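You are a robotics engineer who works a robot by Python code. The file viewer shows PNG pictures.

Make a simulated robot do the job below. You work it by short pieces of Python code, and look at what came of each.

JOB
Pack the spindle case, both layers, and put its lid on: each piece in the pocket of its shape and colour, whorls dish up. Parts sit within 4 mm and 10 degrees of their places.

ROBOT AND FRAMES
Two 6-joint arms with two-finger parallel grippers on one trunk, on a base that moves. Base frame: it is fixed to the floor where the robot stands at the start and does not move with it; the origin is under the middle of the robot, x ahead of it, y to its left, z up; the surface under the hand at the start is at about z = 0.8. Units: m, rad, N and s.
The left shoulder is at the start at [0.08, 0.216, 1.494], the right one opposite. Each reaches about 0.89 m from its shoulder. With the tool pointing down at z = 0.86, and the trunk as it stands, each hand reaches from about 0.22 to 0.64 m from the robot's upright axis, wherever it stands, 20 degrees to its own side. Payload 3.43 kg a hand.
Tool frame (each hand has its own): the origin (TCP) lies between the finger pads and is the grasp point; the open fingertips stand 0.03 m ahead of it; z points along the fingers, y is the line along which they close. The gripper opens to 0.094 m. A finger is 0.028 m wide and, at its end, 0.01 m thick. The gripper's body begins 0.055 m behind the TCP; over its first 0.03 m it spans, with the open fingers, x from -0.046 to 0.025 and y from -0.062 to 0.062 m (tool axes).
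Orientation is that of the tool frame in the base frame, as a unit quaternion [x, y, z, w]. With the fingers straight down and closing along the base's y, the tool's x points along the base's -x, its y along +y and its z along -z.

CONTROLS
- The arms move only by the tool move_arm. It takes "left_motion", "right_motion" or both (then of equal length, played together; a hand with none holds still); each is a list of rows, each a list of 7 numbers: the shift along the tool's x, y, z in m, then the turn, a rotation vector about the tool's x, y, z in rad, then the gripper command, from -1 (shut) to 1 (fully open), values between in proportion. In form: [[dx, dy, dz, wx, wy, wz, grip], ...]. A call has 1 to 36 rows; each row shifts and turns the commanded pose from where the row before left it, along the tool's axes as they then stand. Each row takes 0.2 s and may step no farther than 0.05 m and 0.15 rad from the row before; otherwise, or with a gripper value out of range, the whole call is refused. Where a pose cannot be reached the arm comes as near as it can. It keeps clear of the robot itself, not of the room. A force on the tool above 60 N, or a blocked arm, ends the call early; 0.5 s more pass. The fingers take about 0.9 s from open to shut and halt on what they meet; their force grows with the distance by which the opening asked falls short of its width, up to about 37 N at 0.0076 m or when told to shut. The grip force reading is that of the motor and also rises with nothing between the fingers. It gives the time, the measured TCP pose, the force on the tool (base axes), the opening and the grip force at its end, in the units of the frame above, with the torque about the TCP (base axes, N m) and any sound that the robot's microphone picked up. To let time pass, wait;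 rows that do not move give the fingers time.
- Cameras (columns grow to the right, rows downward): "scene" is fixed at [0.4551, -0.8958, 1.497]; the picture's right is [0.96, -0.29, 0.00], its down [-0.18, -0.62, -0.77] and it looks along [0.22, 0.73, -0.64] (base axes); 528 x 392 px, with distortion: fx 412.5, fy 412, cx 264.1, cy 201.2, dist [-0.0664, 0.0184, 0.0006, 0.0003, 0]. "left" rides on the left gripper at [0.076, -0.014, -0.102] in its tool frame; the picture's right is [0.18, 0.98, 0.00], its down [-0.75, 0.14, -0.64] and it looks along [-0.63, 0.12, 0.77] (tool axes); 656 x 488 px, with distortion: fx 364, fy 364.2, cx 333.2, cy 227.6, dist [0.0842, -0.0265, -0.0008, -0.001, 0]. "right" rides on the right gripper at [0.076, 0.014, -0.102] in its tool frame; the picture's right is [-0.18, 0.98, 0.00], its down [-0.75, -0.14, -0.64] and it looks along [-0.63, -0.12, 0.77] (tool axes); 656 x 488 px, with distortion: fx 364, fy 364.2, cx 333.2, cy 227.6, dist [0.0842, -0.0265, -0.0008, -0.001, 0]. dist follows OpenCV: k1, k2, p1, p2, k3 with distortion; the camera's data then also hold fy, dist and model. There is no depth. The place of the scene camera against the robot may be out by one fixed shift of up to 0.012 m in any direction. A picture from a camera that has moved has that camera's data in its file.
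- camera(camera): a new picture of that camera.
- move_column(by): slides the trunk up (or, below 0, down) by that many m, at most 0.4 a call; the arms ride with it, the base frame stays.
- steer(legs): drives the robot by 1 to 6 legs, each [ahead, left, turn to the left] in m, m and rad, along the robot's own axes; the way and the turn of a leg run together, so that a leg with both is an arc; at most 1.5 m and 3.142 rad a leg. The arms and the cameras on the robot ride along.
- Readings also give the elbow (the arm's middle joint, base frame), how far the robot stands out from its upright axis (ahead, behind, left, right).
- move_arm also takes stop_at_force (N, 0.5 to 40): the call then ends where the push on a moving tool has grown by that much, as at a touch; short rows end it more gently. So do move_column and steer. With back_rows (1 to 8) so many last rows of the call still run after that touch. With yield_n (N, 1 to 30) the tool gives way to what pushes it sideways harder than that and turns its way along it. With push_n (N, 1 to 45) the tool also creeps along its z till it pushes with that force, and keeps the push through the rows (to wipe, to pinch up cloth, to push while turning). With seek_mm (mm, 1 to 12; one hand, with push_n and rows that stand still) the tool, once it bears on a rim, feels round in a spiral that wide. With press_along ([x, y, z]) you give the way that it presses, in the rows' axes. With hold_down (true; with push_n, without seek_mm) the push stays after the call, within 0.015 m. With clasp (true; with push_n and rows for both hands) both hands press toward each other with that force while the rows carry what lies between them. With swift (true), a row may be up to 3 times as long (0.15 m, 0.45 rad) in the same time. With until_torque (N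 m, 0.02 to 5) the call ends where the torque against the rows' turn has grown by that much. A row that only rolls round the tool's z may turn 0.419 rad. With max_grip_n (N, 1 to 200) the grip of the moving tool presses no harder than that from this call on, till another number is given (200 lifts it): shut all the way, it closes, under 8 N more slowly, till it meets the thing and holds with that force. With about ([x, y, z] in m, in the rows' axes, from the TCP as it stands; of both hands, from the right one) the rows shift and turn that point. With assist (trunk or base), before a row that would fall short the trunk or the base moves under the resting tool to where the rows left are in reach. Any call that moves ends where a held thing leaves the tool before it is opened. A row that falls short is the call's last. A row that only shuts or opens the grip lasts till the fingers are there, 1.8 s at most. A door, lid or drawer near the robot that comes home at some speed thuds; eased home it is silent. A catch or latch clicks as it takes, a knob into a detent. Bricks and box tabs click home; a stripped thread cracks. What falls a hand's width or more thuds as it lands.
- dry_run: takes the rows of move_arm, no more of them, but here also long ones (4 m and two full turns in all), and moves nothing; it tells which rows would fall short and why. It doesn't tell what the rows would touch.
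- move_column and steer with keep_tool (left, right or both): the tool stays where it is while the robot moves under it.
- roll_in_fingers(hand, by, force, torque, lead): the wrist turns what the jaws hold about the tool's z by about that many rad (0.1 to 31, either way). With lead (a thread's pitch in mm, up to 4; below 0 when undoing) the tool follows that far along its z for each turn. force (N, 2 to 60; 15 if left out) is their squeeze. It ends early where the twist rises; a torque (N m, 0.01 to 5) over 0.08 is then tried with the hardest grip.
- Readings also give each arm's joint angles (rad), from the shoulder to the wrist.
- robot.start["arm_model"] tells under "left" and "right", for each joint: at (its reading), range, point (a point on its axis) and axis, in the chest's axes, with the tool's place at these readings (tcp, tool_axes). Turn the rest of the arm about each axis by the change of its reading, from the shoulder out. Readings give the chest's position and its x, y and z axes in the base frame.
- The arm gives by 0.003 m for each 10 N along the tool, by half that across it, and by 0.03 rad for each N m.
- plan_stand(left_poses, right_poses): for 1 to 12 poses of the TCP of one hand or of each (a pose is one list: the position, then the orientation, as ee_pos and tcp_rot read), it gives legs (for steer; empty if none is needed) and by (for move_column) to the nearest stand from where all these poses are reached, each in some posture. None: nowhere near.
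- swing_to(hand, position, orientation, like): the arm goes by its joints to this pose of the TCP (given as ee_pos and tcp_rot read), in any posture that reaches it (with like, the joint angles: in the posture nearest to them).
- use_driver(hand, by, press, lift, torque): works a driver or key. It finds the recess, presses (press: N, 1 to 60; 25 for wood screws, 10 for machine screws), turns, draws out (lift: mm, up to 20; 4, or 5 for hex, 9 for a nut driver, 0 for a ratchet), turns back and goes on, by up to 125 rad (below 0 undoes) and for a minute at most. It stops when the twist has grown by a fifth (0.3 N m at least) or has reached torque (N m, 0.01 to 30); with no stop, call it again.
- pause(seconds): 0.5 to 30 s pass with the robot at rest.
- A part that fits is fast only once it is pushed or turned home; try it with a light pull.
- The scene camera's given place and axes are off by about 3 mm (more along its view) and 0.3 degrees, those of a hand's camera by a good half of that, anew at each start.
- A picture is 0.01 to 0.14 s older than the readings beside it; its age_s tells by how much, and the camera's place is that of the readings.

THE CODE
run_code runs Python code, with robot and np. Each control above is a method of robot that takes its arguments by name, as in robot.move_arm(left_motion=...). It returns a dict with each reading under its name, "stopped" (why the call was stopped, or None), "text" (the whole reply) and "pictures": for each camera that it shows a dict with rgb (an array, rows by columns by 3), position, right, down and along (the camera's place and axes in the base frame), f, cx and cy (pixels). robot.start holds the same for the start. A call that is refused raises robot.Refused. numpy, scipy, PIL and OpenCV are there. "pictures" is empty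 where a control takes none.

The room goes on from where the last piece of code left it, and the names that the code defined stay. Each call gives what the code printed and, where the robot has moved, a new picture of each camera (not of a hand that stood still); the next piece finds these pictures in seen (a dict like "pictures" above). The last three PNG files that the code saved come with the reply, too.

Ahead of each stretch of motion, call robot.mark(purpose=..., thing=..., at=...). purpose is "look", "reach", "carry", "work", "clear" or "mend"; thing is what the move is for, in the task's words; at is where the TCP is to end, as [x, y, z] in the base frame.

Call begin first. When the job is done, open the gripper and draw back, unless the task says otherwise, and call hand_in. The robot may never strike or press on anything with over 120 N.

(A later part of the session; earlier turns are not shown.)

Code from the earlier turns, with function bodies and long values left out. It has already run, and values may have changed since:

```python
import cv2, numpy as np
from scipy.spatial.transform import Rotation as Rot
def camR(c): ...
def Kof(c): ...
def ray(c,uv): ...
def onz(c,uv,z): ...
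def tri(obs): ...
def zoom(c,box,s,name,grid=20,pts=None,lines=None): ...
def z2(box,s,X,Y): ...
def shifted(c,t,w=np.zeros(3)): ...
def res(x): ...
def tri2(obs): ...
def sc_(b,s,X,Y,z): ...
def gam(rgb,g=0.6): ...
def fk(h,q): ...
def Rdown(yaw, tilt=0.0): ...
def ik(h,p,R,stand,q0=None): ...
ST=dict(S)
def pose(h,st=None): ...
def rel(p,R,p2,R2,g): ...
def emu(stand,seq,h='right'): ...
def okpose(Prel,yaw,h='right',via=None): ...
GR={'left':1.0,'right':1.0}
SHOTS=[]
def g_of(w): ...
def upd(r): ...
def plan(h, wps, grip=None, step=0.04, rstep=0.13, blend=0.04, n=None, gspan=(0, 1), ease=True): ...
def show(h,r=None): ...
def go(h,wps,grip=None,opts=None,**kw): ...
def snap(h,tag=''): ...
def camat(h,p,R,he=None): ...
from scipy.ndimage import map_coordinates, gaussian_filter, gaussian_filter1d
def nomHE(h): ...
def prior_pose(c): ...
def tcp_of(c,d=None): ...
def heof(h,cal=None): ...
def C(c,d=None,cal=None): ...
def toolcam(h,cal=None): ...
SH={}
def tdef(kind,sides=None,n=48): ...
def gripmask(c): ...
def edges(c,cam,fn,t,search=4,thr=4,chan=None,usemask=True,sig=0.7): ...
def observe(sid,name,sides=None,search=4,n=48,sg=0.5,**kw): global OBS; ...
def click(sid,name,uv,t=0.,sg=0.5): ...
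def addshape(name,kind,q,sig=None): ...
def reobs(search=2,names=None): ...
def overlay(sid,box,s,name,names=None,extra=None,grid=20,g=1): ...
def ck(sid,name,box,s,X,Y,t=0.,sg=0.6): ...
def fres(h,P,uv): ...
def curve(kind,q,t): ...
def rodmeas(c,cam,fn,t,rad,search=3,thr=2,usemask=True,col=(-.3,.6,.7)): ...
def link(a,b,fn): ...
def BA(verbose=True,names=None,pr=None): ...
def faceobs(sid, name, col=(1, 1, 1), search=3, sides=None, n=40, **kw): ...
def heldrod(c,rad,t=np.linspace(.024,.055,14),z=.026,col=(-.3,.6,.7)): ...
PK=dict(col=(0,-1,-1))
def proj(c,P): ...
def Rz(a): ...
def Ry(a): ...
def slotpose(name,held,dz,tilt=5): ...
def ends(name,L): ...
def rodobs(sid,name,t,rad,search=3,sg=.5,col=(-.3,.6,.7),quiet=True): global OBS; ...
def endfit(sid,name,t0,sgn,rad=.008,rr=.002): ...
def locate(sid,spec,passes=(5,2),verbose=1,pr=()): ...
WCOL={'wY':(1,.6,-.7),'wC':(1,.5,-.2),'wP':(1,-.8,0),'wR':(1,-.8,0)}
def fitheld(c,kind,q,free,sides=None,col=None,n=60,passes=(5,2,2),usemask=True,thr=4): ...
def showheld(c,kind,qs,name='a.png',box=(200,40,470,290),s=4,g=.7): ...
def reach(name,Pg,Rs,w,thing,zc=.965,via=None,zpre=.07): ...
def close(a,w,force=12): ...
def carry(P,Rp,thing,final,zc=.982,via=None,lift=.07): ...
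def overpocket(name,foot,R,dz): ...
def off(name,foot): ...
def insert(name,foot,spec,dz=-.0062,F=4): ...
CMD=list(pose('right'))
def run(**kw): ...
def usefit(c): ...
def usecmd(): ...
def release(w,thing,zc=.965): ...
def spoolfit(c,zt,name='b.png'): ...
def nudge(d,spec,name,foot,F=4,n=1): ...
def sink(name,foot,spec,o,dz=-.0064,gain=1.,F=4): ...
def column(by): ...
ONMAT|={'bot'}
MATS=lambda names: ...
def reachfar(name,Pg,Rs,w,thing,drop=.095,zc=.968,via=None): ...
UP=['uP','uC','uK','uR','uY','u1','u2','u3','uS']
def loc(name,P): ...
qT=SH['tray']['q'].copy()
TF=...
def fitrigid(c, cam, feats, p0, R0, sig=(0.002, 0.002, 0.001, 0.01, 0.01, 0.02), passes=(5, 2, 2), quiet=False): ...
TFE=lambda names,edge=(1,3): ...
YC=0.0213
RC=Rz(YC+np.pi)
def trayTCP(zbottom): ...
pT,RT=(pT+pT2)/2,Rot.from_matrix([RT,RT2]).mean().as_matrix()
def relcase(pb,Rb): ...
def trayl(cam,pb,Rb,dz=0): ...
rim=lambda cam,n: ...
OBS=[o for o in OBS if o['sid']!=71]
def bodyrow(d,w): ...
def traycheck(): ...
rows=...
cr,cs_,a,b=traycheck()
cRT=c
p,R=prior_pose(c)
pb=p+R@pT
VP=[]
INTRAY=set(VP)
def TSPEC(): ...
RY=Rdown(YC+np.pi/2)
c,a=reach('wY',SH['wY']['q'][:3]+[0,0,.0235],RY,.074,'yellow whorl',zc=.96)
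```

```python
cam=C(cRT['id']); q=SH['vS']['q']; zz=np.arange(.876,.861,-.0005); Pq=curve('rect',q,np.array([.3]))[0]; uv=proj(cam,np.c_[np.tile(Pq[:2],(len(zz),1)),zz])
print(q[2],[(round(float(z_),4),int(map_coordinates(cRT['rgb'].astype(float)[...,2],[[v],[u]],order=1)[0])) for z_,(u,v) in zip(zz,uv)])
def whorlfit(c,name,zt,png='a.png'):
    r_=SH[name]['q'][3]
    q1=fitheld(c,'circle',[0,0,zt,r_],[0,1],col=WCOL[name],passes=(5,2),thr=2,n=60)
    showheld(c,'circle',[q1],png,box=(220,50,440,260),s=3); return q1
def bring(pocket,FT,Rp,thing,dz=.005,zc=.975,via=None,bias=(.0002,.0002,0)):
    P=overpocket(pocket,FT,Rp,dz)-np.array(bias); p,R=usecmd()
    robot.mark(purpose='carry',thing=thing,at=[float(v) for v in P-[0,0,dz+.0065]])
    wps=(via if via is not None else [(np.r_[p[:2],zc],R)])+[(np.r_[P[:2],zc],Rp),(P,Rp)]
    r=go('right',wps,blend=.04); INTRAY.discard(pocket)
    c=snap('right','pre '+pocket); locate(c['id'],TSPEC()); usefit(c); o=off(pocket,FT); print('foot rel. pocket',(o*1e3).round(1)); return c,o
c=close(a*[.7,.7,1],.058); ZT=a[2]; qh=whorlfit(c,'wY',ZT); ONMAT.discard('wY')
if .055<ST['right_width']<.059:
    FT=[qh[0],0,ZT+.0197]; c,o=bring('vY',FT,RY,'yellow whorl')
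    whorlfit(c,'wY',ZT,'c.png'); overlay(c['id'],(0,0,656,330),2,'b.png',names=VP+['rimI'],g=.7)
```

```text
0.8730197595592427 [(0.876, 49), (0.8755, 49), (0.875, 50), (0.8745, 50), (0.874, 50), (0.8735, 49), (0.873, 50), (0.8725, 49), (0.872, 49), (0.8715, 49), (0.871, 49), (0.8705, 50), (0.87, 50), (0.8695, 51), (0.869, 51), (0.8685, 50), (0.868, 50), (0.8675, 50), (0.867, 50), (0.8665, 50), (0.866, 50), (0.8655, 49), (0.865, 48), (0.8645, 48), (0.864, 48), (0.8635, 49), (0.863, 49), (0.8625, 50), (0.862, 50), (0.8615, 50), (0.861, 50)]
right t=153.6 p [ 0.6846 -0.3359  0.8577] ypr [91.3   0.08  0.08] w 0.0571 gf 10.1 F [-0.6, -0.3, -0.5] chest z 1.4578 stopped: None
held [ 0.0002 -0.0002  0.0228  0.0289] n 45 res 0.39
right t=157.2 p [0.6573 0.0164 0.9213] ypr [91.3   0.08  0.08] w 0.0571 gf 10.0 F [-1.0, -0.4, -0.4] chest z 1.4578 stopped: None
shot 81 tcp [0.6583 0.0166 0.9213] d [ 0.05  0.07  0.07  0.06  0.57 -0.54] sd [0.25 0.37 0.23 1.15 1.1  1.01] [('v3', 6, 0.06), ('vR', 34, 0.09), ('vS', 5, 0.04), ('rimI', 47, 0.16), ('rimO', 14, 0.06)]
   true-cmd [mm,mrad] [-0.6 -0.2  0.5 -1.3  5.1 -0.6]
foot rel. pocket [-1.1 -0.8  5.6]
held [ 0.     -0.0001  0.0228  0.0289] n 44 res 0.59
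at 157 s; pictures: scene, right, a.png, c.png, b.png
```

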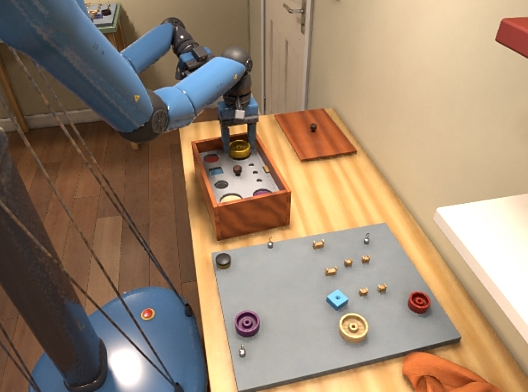

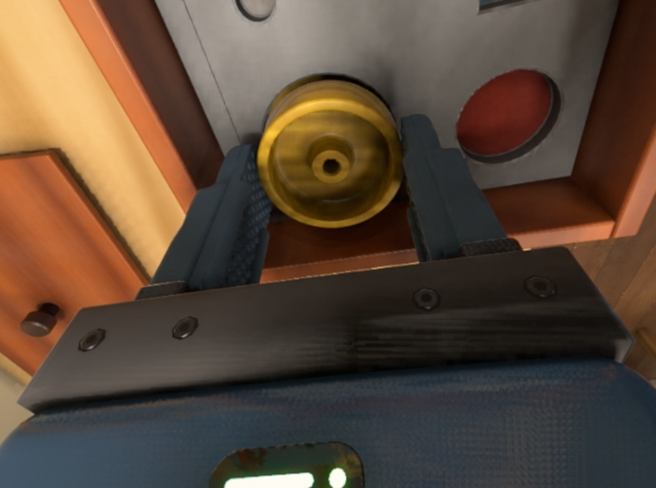

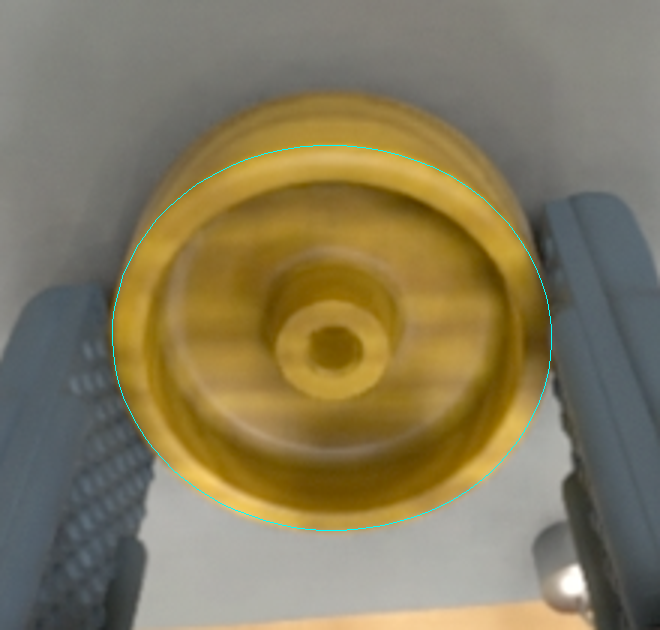

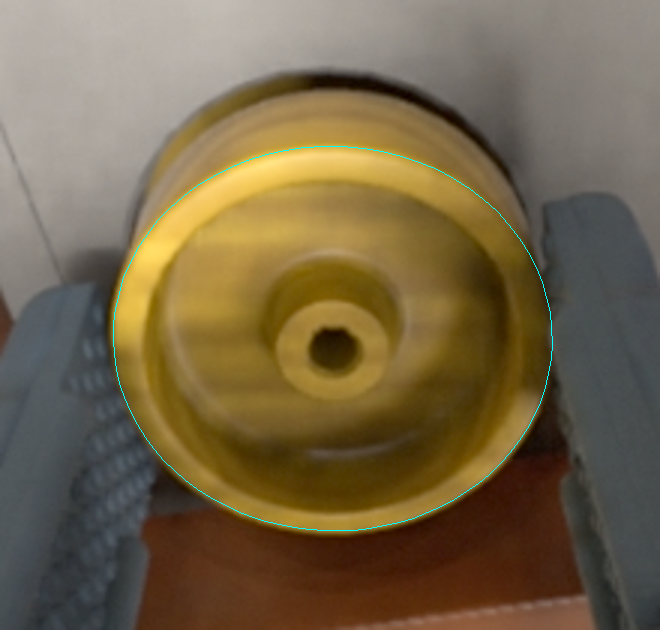

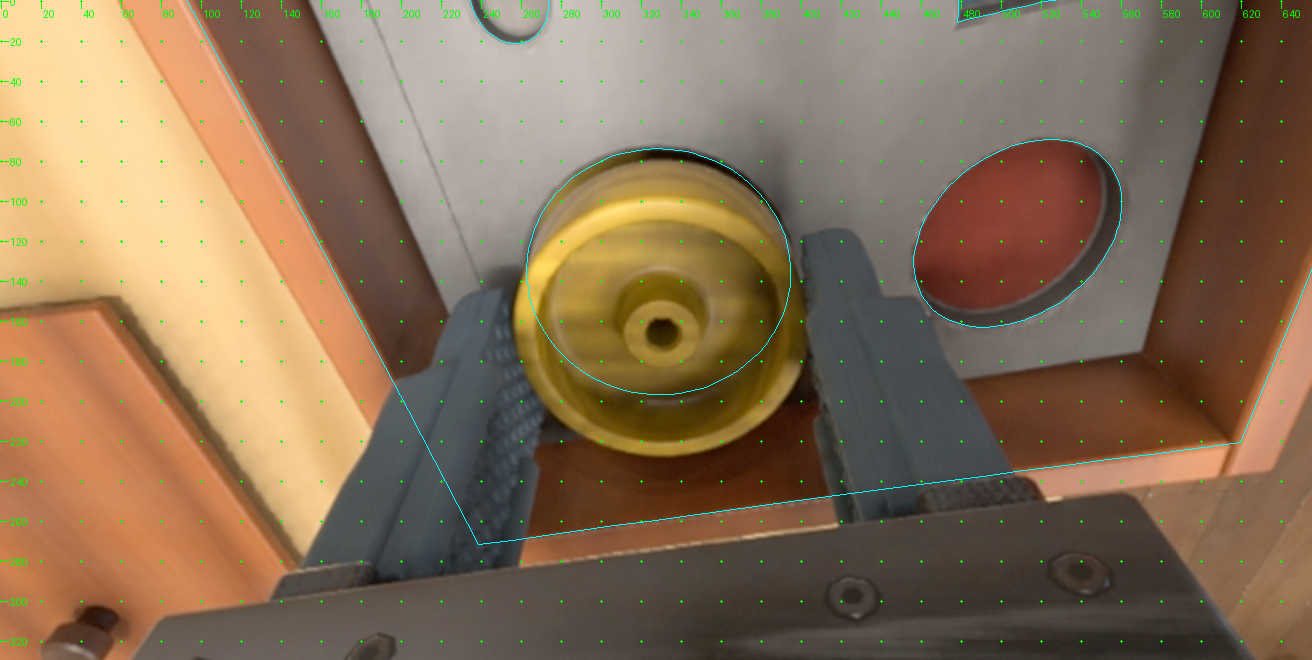

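```python
def depthprof(sid,name):
    cam=C(sid); q=SH[name]['q']; d=q[:2]-cam['position'][:2]; d/=np.linalg.norm(d); zz=np.arange(q[2]+.002,q[2]-.010,-.0005); uv=proj(cam,np.c_[np.tile(q[:2]+d*q[3],(len(zz),1)),zz])
    print([(round(float(z_-q[2])*1e3,1),int(map_coordinates(SHOTS[sid]['rgb'].astype(float)[...,0],[[v],[u]],order=1)[0])) for z_,(u,v) in zip(zz,uv)])
depthprof(81,'vR')
c,o,r=sink('vY',FT,TSPEC(),o,gain=.6,F=3,dz=-.0066)
overlay(c['id'],(220,50,440,260),3,'a.png',names=['vY'],g=.6,grid=0)
if o[2]<-.005: c=release(.063,'yellow whorl',zc=.96); overlay(c['id'],(220,50,440,260),3,'b.png',names=['vY'],g=.6,grid=0)
```

```text
[(2.0, 93), (1.5, 91), (1.0, 89), (0.5, 84), (0.0, 71), (-0.5, 57), (-1.0, 49), (-1.5, 45), (-2.0, 45), (-2.5, 44), (-3.0, 43), (-3.5, 42), (-4.0, 40), (-4.5, 38), (-5.0, 37), (-5.5, 36), (-6.0, 39), (-6.5, 50), (-7.0, 63), (-7.5, 72), (-8.0, 77), (-8.5, 79), (-9.0, 80), (-9.5, 82), (-10.0, 84)]
right t=158.1 p [0.6579 0.018  0.9082] ypr [91.3   0.08  0.08] w 0.0571 gf 10.4 F [1.1, -0.9, 0.3] chest z 1.4578 stopped: None
   true-cmd [mm,mrad] [-1.3  0.6  0.  -0.8  4.1 -0.2]
   foot rel. pocket [-0.9  0.5 -7. ]
right t=158.7 p [0.658  0.0182 0.9081] ypr [91.3   0.08  0.08] w 0.0635 gf 0.1 F [-0.7, -0.2, -0.3] chest z 1.4578 stopped: None
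at 159 s; pictures: scene, right, a.png, b.png
```

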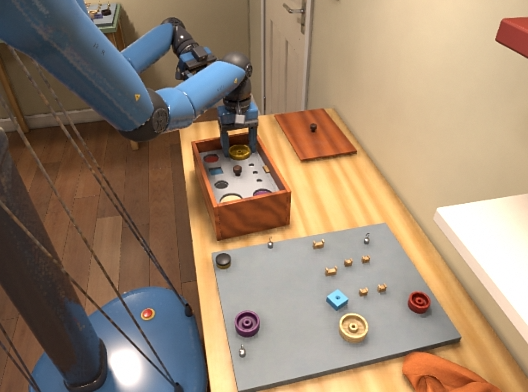

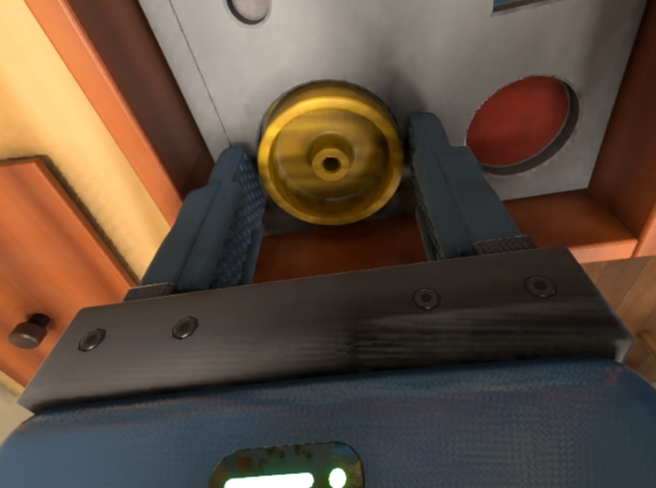

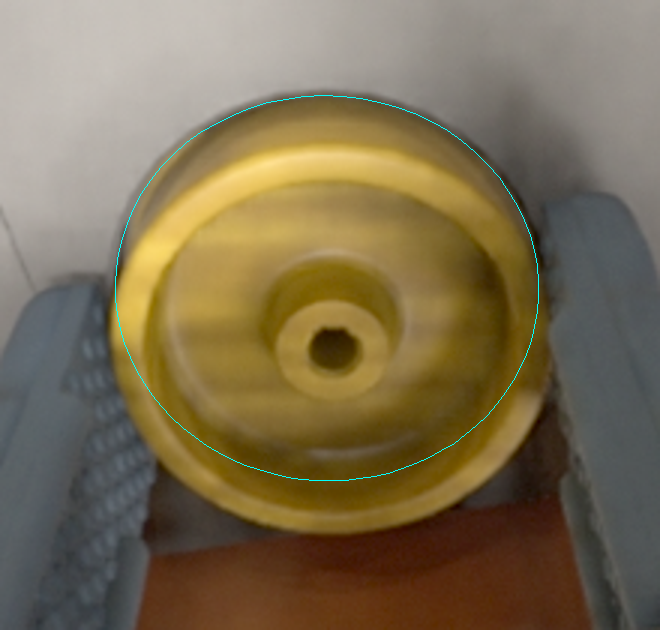

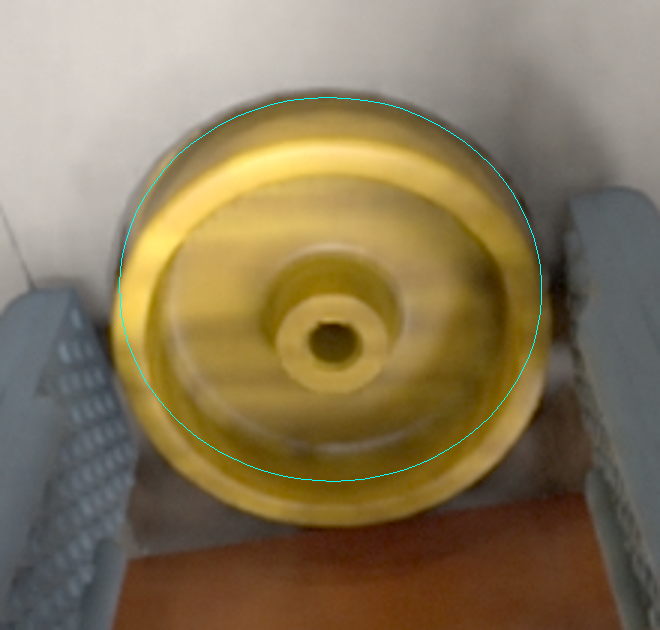

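```python
def reach(name,Pg,Rs,w,thing,zc=.965,via=None,zpre=.07,gspan=(.3,.5)):
    p,R=usecmd()
    wps=[(np.r_[p[:2],zc],R)]+(via or [])+[(np.r_[Pg[:2],min(zc,Pg[2]+zpre)],Rs),(Pg,Rs)]
    rows=plan('right',wps,g_of(w),gspan=gspan,blend=0.05); t=robot.dry_run(right_motion=rows)['text']
    if 'fall short' in t: print(t); return None,None
    robot.mark(purpose='reach',thing=thing,at=[float(v) for v in Pg]); r=run(right_motion=rows)
    c=snap('right','at '+name); locate(c['id'],MATS(sorted(ONMAT))); p,R=usefit(c)
    a=R.T@(SH[name]['q'][:3]-p); print(name,'in tool',a); return c,a
c,a=reach('wP',SH['wP']['q'][:3]+[0,0,.0235],RY,.062,'purple whorl',zc=.968,via=[((0.61,-0.25,.965),RY)])
if a is not None and np.hypot(*a[:2])<.004 and .020<a[2]<.026:
    c=close(a*[.7,.7,1],.046); ZT=a[2]; qh=whorlfit(c,'wP',ZT); ONMAT.discard('wP')
    if .043<ST['right_width']<.047:
        p,R=usecmd(); FT=[qh[0],0,ZT+.02]
        c,o=bring('vP',FT,RY,'purple whorl',via=[(np.r_[p[:2],.93],R),((0.61,-0.32,.975),RY)],bias=(0,0,0))
        whorlfit(c,'wP',ZT,'c.png'); overlay(c['id'],(0,0,656,330),2,'b.png',names=VP+['rimI'],g=.7)
```

```text
right t=163.1 p [ 0.5493 -0.4654  0.86  ] ypr [91.3  0.   0. ] w 0.0635 gf 0.0 F [-0.3, -0.4, 0.3] chest z 1.4578 stopped: None
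shot 84 tcp [ 0.5499 -0.4659  0.8594] d [-0.25 -0.13 -0.01  0.06  0.03  0.42] sd [0.29 0.44 0.53 1.19 1.19 0.98] [('mat', 11, 0.11), ('wP', 8, 0.16)]
   true-cmd [mm,mrad] [-0.3  0.5 -0.3 -0.1  0.8  0.1]
wP in tool [ 0.0004 -0.0004  0.0232]
right t=165.2 p [ 0.5494 -0.4652  0.8596] ypr [91.3  -0.    0.16] w 0.0454 gf 10.5 F [0.5, -0.5, 0.2] chest z 1.4578 stopped: None
held [ 0.0006 -0.0003  0.0232  0.0228] n 23 res 0.36
right t=168.5 p [ 0.6674 -0.1657  0.9204] ypr [91.3  -0.    0.16] w 0.0454 gf 10.3 F [-0.1, 0.1, -0.2] chest z 1.4578 stopped: None
shot 86 tcp [ 0.6677 -0.1665  0.9208] d [ 0.43  0.12  0.19  0.38  0.15 -1.13] sd [0.22 0.32 0.23 1.15 1.14 0.83] [('v1', 14, 0.18), ('vC', 17, 0.34), ('vK', 18, 0.12), ('rimI', 53, 0.2), ('rimO', 33, 0.19)]
   true-cmd [mm,mrad] [-1.4 -0.   0.1 -0.4  4.  -0.8]
foot rel. pocket [-1.6 -0.   5.1]
held [ 0.0001 -0.0006  0.0232  0.0228] n 4 res 0.23
at 168 s; pictures: scene, right, a.png, c.png, b.png
```

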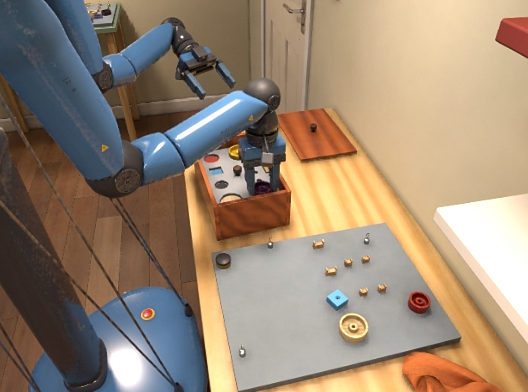

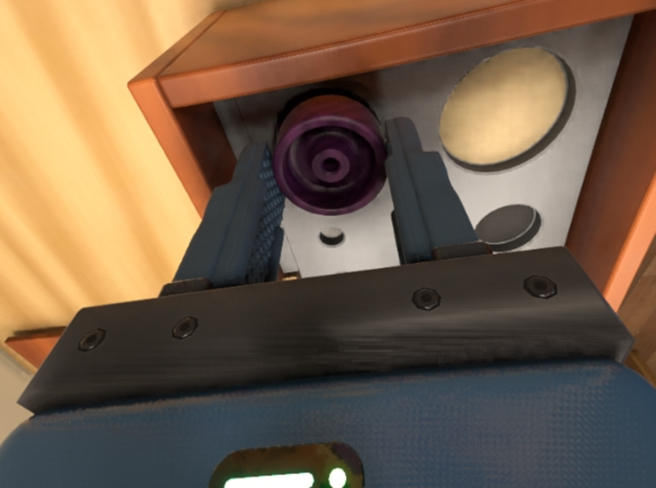

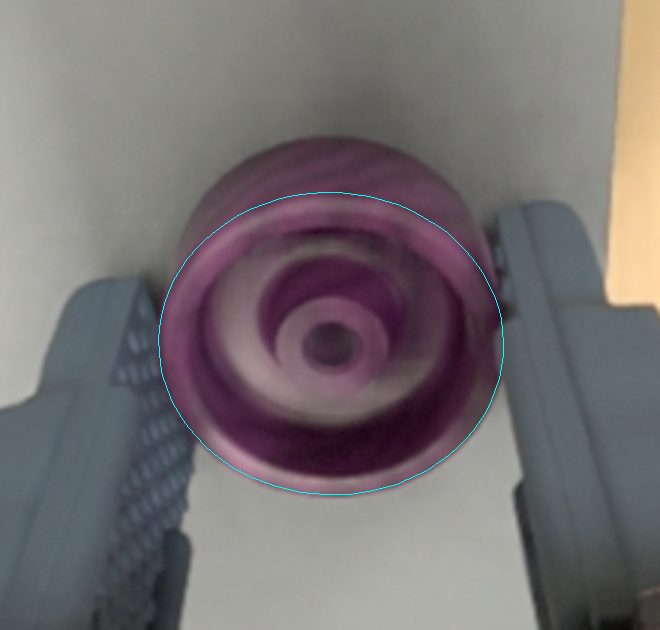

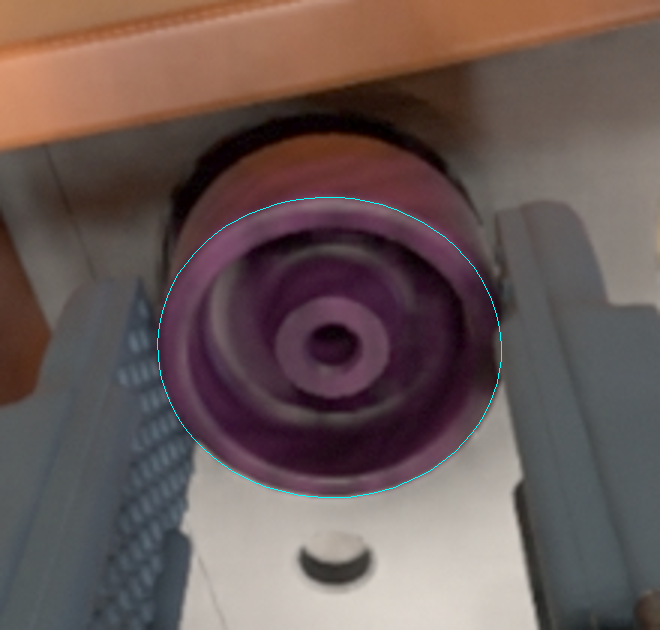

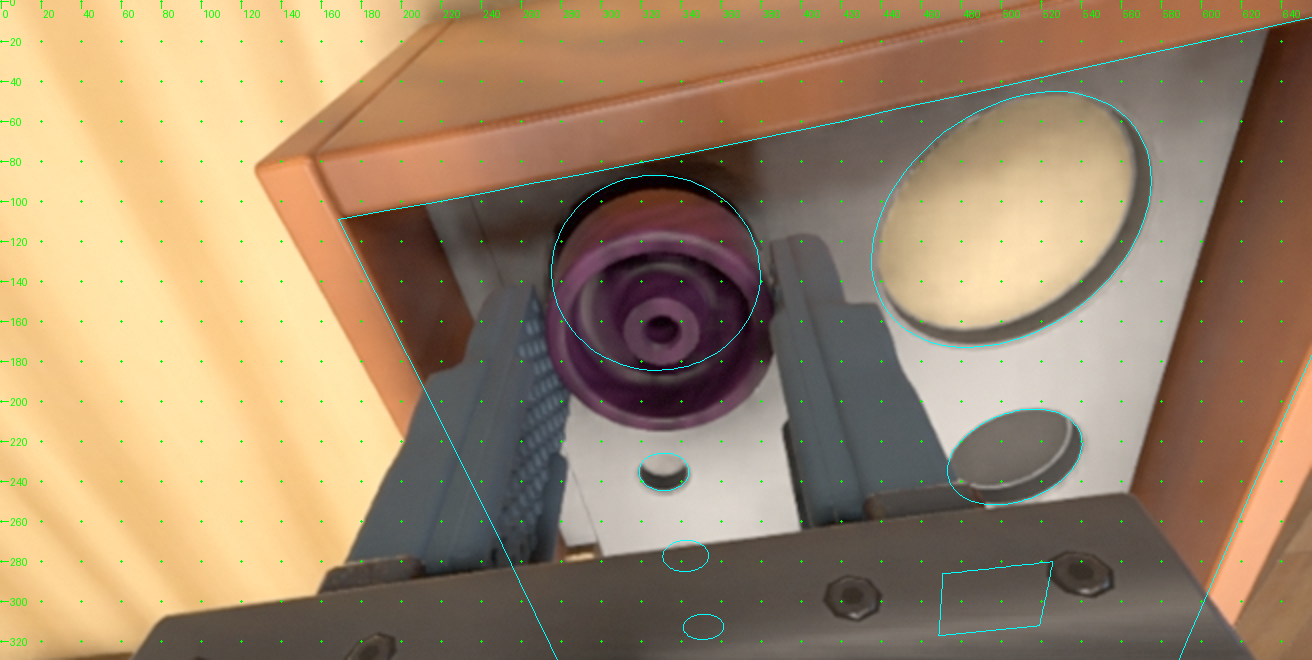

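```python
FT[0]=.0003; o=off('vP',FT)
c,o,r=sink('vP',FT,TSPEC(),o,gain=.85,F=3,dz=-.007)
overlay(c['id'],(220,50,440,260),3,'a.png',names=['vP'],g=.6,grid=0)
if o[2]<-.005: c=release(.051,'purple whorl',zc=.96)
SH['vC']['q0'][3]=SH['vC']['q'][3]=.0267; SH['vC']['sig'][3]=.0001
for s in(4,2):
    for sid in(86,87):
        faceobs(sid,'vC',search=s,sides=(75,230),n=24,**PK); faceobs(sid,'vC',search=s,sides=(-80,30),n=20,col=(1,0,-1),thr=2)
    OBS=[o_ for o_ in OBS if not(o_['name']=='vC' and o_['sides'] is None)]; BA(0)
print(SH['vC']['q'],loc('tray2',SH['vC']['q'][:3])); overlay(86,(420,30,600,190),5,'b.png',names=['vC'],g=.7,grid=0)
```

```text
right t=169.5 p [ 0.6688 -0.1652  0.9082] ypr [91.3  -0.    0.16] w 0.0454 gf 10.4 F [-0.4, -0.4, -0.2] chest z 1.4578 stopped: None
   true-cmd [mm,mrad] [-0.9  0.5  0.5 -0.1  3.9 -0.1]
   foot rel. pocket [ 0.3  0.6 -6.6]
right t=170.0 p [ 0.6689 -0.1651  0.9079] ypr [91.3  -0.    0.16] w 0.051 gf 0.0 F [0.0, 0.0, 0.0] chest z 1.4578 stopped: None
[ 0.5933 -0.1648  0.873   0.0267] [ 0.04    0.0899 -0.001 ]
at 170 s; pictures: scene, right, a.png, b.png
```

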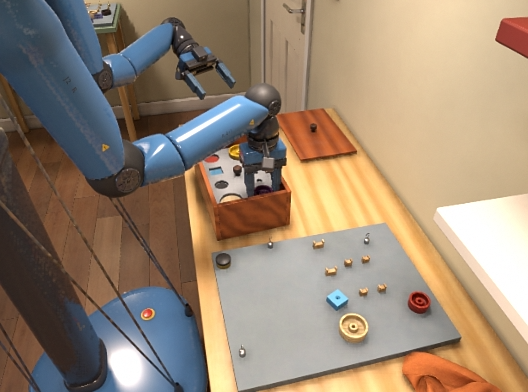

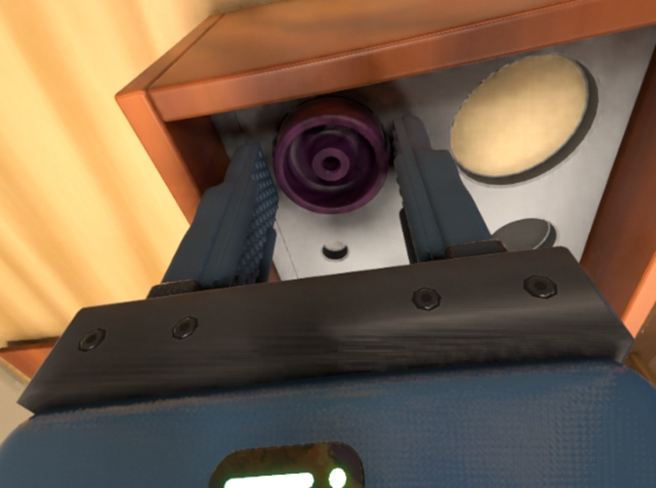

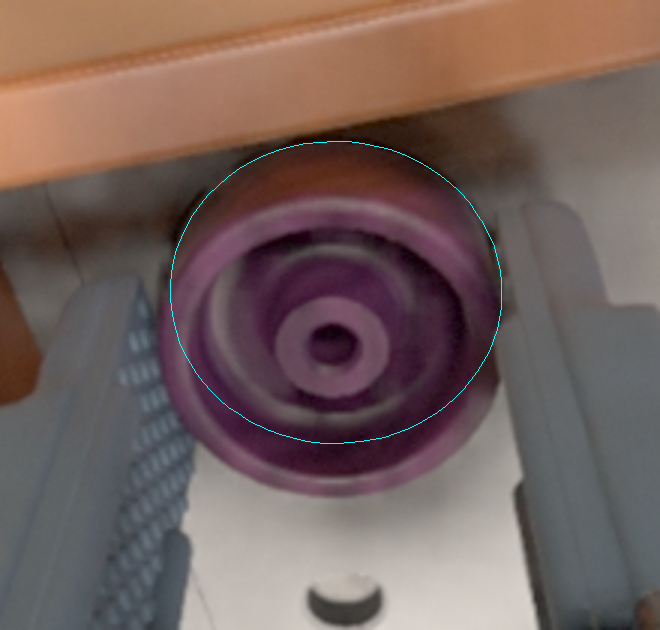

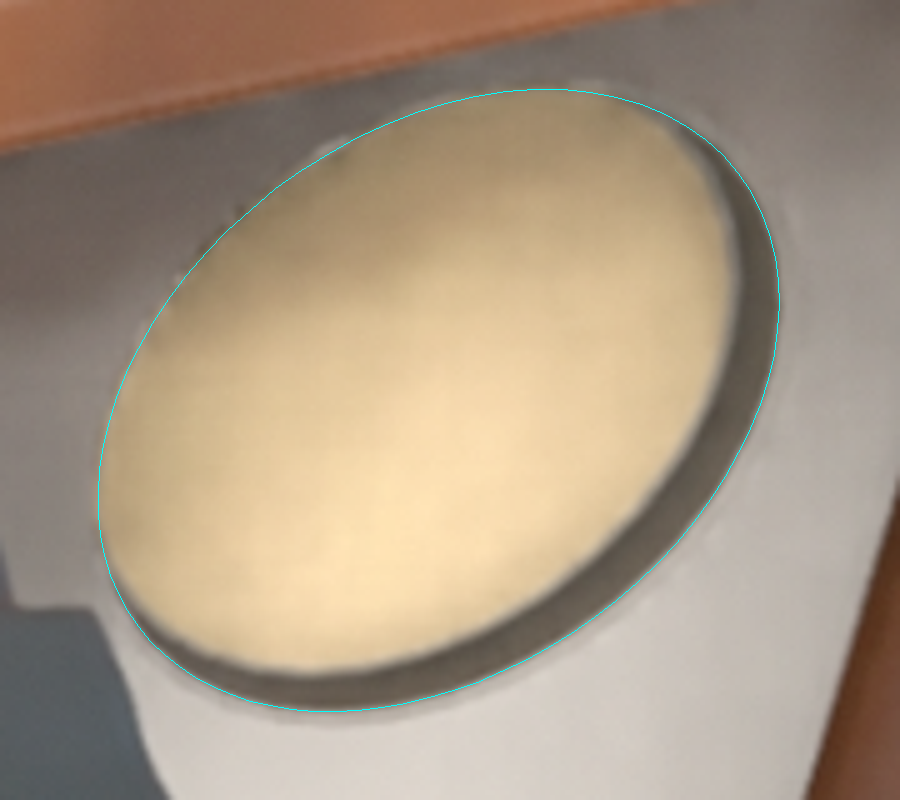

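```python
OFFX=.008
Pg=SH['wC']['q'][:3]+[0,0,.0235]-RY@[OFFX,0,0]
c,a=reach('wC',Pg,RY,.068,'cream whorl',zc=.962,zpre=.06)
def whorlfit(c,name,zt,png='a.png',x0=0.):
    r_=SH[name]['q'][3]
    q1=fitheld(c,'circle',[x0,0,zt,r_],[0,1],col=WCOL[name],passes=(4,2),thr=2,n=60)
    showheld(c,'circle',[q1],png,box=(220,30,440,240),s=3); return q1
if a is not None and np.hypot(a[0]-OFFX,a[1])<.004 and .020<a[2]<.026:
    c=close((a-[OFFX,0,0])*[.7,.7,1],.052,force=15); ZT=a[2]; qh=whorlfit(c,'wC',ZT,x0=OFFX); ONMAT.discard('wC')
    if .049<ST['right_width']<.053:
        p,R=usecmd(); FT=[qh[0],0,ZT+.02]; R45=Rdown(YC+np.pi/4)
        c,o=bring('vC',FT,R45,'cream whorl',via=[(np.r_[p[:2],.92],R),((0.665,-0.35,.975),Rdown(np.radians(65)))],bias=(-.0007,.0002,0))
        qh2=whorlfit(c,'wC',ZT,'c.png',x0=qh[0]); overlay(c['id'],(0,0,656,330),2,'b.png',names=VP+['rimI'],g=.7)
```

```text
right t=173.2 p [ 0.7332 -0.5222  0.8599] ypr [91.3  -0.25  0.4 ] w 0.0683 gf 0.2 F [-0.5, 0.6, 0.2] chest z 1.4578 stopped: None
shot 89 tcp [ 0.7347 -0.5226  0.8594] d [ 0.89 -0.32  0.18  0.06  0.07 -0.19] sd [0.25 0.33 0.26 1.16 0.97 1.05] [('mat', 6, 0.05), ('sq', 17, 0.05), ('wC', 39, 0.12), ('wR', 16, 0.2)]
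   true-cmd [mm,mrad] [ 0.5  1.  -0.8  2.6  8.3  0.9]
wC in tool [0.0091 0.0005 0.0227]
right t=175.0 p [ 0.7337 -0.524   0.8594] ypr [91.13  0.   -0.16] w 0.0509 gf 13.6 F [0.5, 0.5, 0.9] chest z 1.4578 stopped: None
held [ 0.0071 -0.0001  0.0227  0.0258] n 43 res 0.18
right t=178.3 p [ 0.5991 -0.1598  0.9202] ypr [46.41  0.    0.  ] w 0.0509 gf 13.3 F [0.1, 0.2, -0.2] chest z 1.4578 stopped: None
shot 91 tcp [ 0.5986 -0.1598  0.9209] d [-0.35  0.32  0.06  0.74 -0.03  0.23] sd [0.21 0.25 0.29 1.15 1.17 0.78] [('vK', 9, 0.07), ('vS', 11, 0.16), ('rimI', 65, 0.41), ('rimO', 70, 0.33)]
   true-cmd [mm,mrad] [-0.4 -0.   0.2  3.1  1.9  4. ]
foot rel. pocket [ 0.3 -0.2  5.3]
held [ 0.0071 -0.0002  0.0227  0.0258] n 33 res 0.31
at 178 s; pictures: scene, right, a.png, c.png, b.png
```

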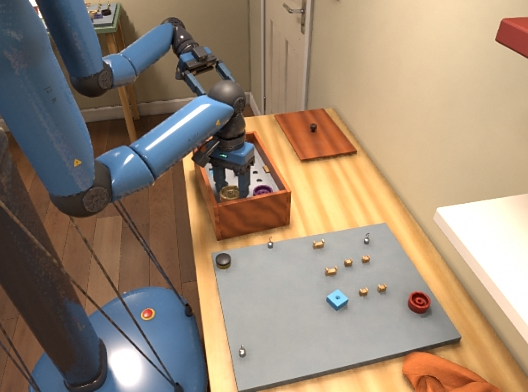

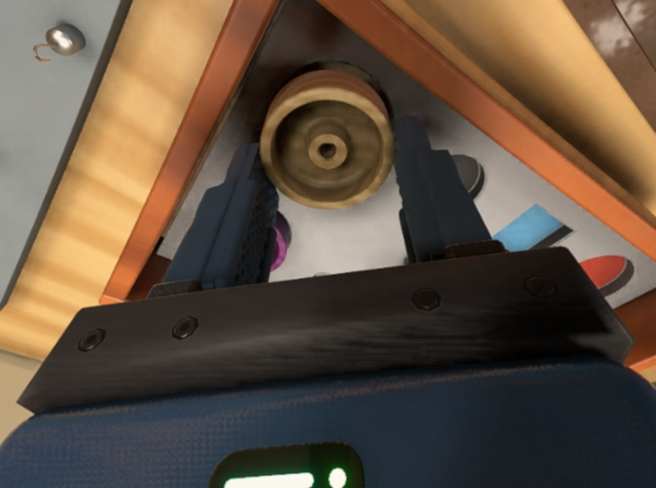

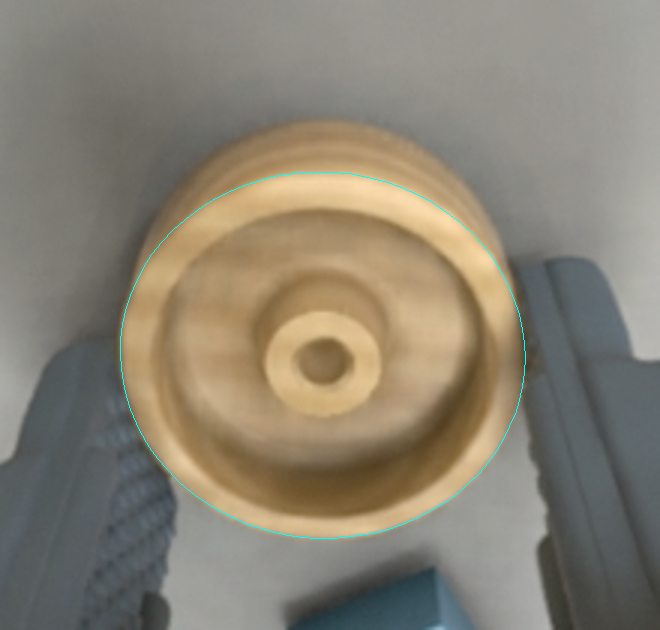

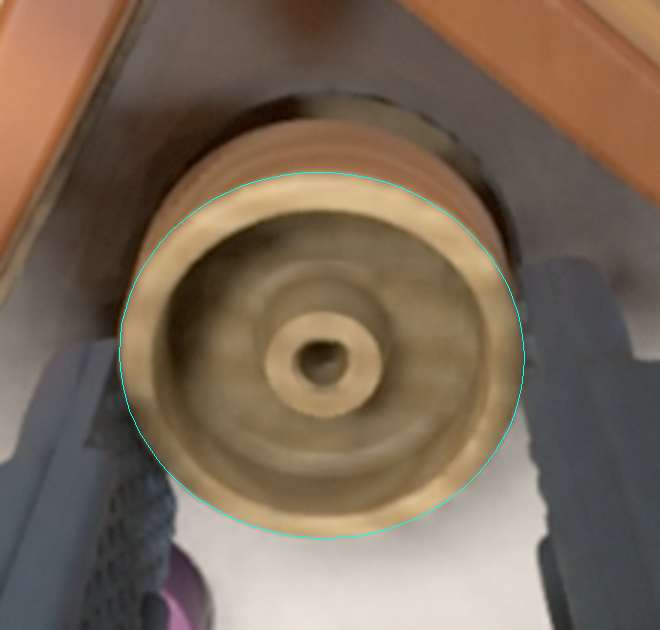

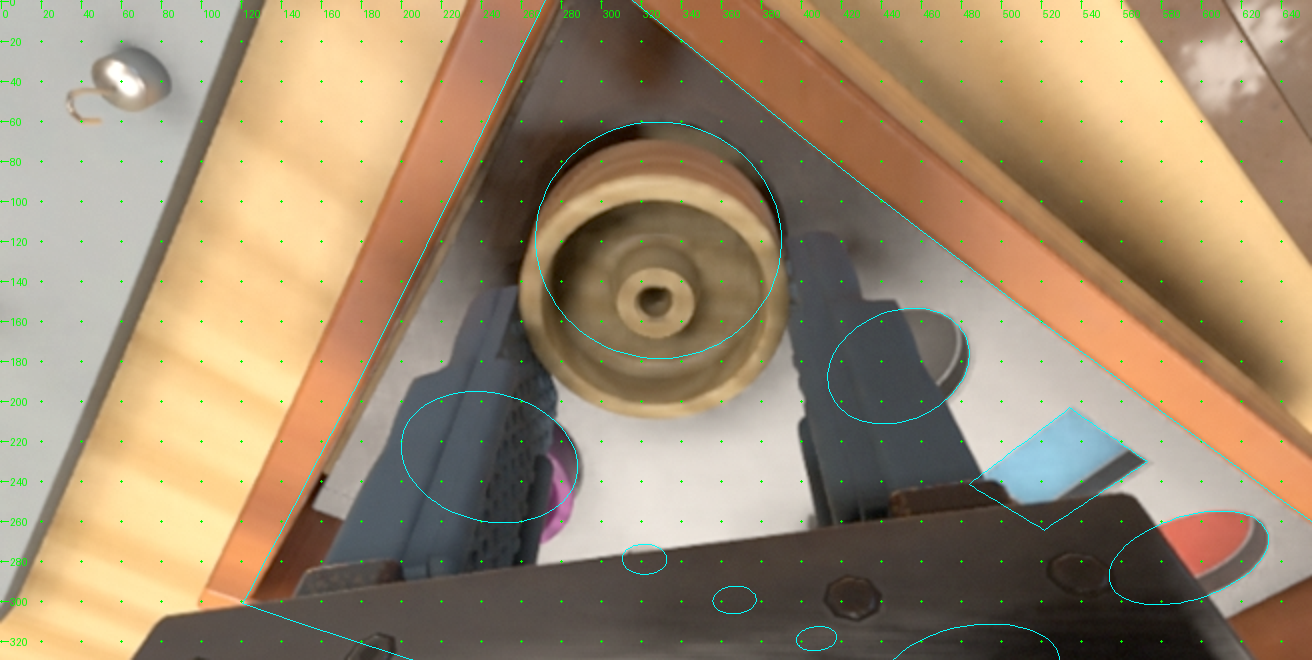

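```python
c,o,r=sink('vC',FT,TSPEC(),o,gain=.4,F=3,dz=-.007)
overlay(c['id'],(220,30,440,240),3,'a.png',names=['vC'],g=.6,grid=0)
if o[2]<-.005: c=release(.0555,'cream whorl',zc=.96); showheld(c,'circle',[qh],'b.png',box=(220,30,440,240),s=3)
R_45=Rdown(YC-np.pi/4); Pg=SH['wR']['q'][:3]+[0,0,.0235]-R_45@[.008,0,0]; print(Pg,SH['wR']['q'])
p,R=usecmd()
for drop in(.105,.12):
    print(robot.dry_run(right_motion=plan('right',[(np.r_[p[:2],.965],R),(Pg+[0,0,drop],R_45)],g_of(.056),blend=.06))['text'],ik('right',Pg+[0,0,drop],R_45,(0.22,-0.121,0,1.4578))[:2])
```

```text
right t=179.5 p [ 0.5982 -0.1609  0.914 ] ypr [46.41  0.11  0.05] w 0.0509 gf 13.7 F [-0.6, -0.4, -0.7] chest z 1.4578 stopped: stopped in row 3 (right hand): the force on the tool changed by as much as was asked; the commanded pose now lies on the row's line, as far along as the tool got
   true-cmd [mm,mrad] [-0.6  0.2 -0.6  1.9  0.1  5.5]
   foot rel. pocket [-0.   0.1 -2.1]
[ 0.888  -0.5235  0.8599] [ 0.8822 -0.5179  0.8364  0.02  ]
every row is in reach (array([ 0.3078,  0.9487,  0.    ,  0.3961,  0.0001, -1.3452,  0.4563]), np.float64(2.120801743419397e-11))
every row is in reach (array([ 0.3078,  0.9009,  0.    ,  0.5416,  0.0001, -1.443 ,  0.4563]), np.float64(3.3694188038602368e-12))
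at 180 s; pictures: scene, right, a.png
```

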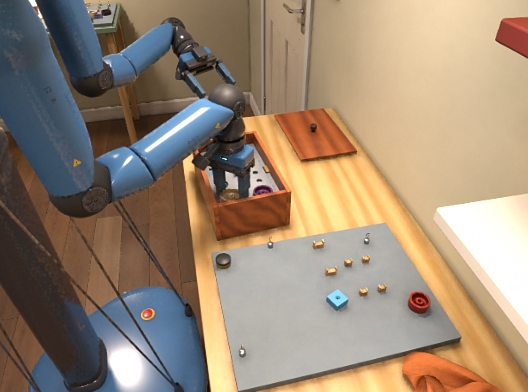

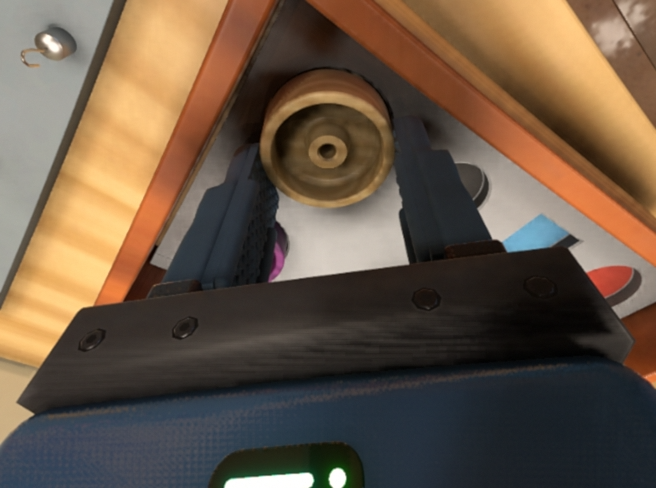

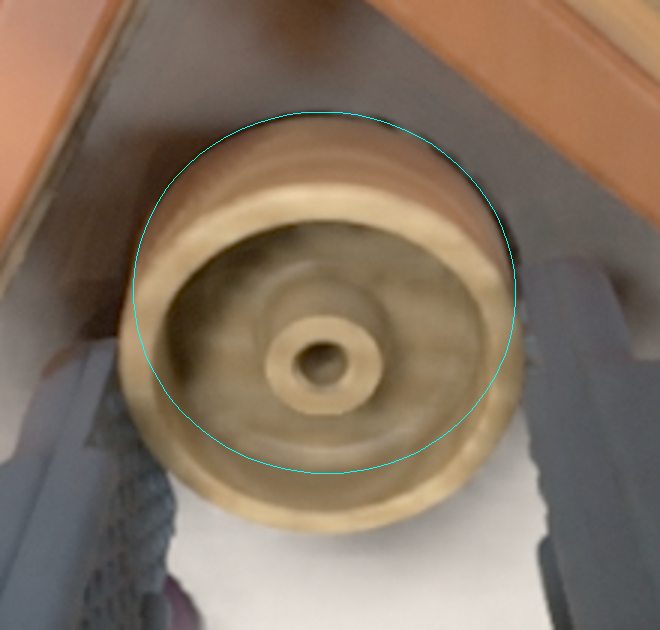

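```python
T=toolcam('right'); ring=lambda z_,r_=.026:curve('circle',[0,0,z_,r_],np.linspace(0,2*np.pi,121))
c=SHOTS[92]
pw,Rw=fitrigid(c,T,[('circle',np.array([0,0,0,.0258]),None,WCOL['wC'],60)],np.array([.0071,0,.0215]),Rot.from_rotvec([0,.1,0]).as_matrix(),sig=(.001,.0002,.002,.002,.1,.001),passes=(4,2,2))
print(pw,Rot.from_matrix(Rw).as_rotvec(degrees=True))
for sid,nm,(pw_,Rw_) in((91,'a.png',(np.array([.0071,0,ZT]),np.eye(3))),(92,'b.png',(pw,Rw))):
    cam=C(sid); L=[proj(T,ring(z_,r_)@Rw_.T+pw_) for z_,r_ in((0,.0258),(.0195,.026))]+[proj(cam,curve('circle',SH['vC']['q'],np.linspace(0,6.3,121)))]
    zoom(gam(SHOTS[sid]['rgb'],.55),(250,45,410,150),8,nm,grid=0,lines=L)
    p,R=tcp_of(SHOTS[sid]); print(sid,'foot rel pocket, tool axes',R.T@(p+R@(pw_+Rw_@[0,0,.02])-SH['vC']['q'][:3]))
zoom(gam(SHOTS[92]['rgb'],.55),(250,45,410,150),8,'c.png',grid=0)
```

```text
rigid d [-0.5 -0.1  1.1  0.  -8.2 -0. ] n [37] res 0.39
[ 0.0066 -0.0001  0.0226] [0.0025 5.257  0.0001]
91 foot rel pocket, tool axes [-0.     -0.0003 -0.0054]
92 foot rel pocket, tool axes [ 0.0013 -0.      0.0019]
at 180 s; pictures: a.png, b.png, c.png
```

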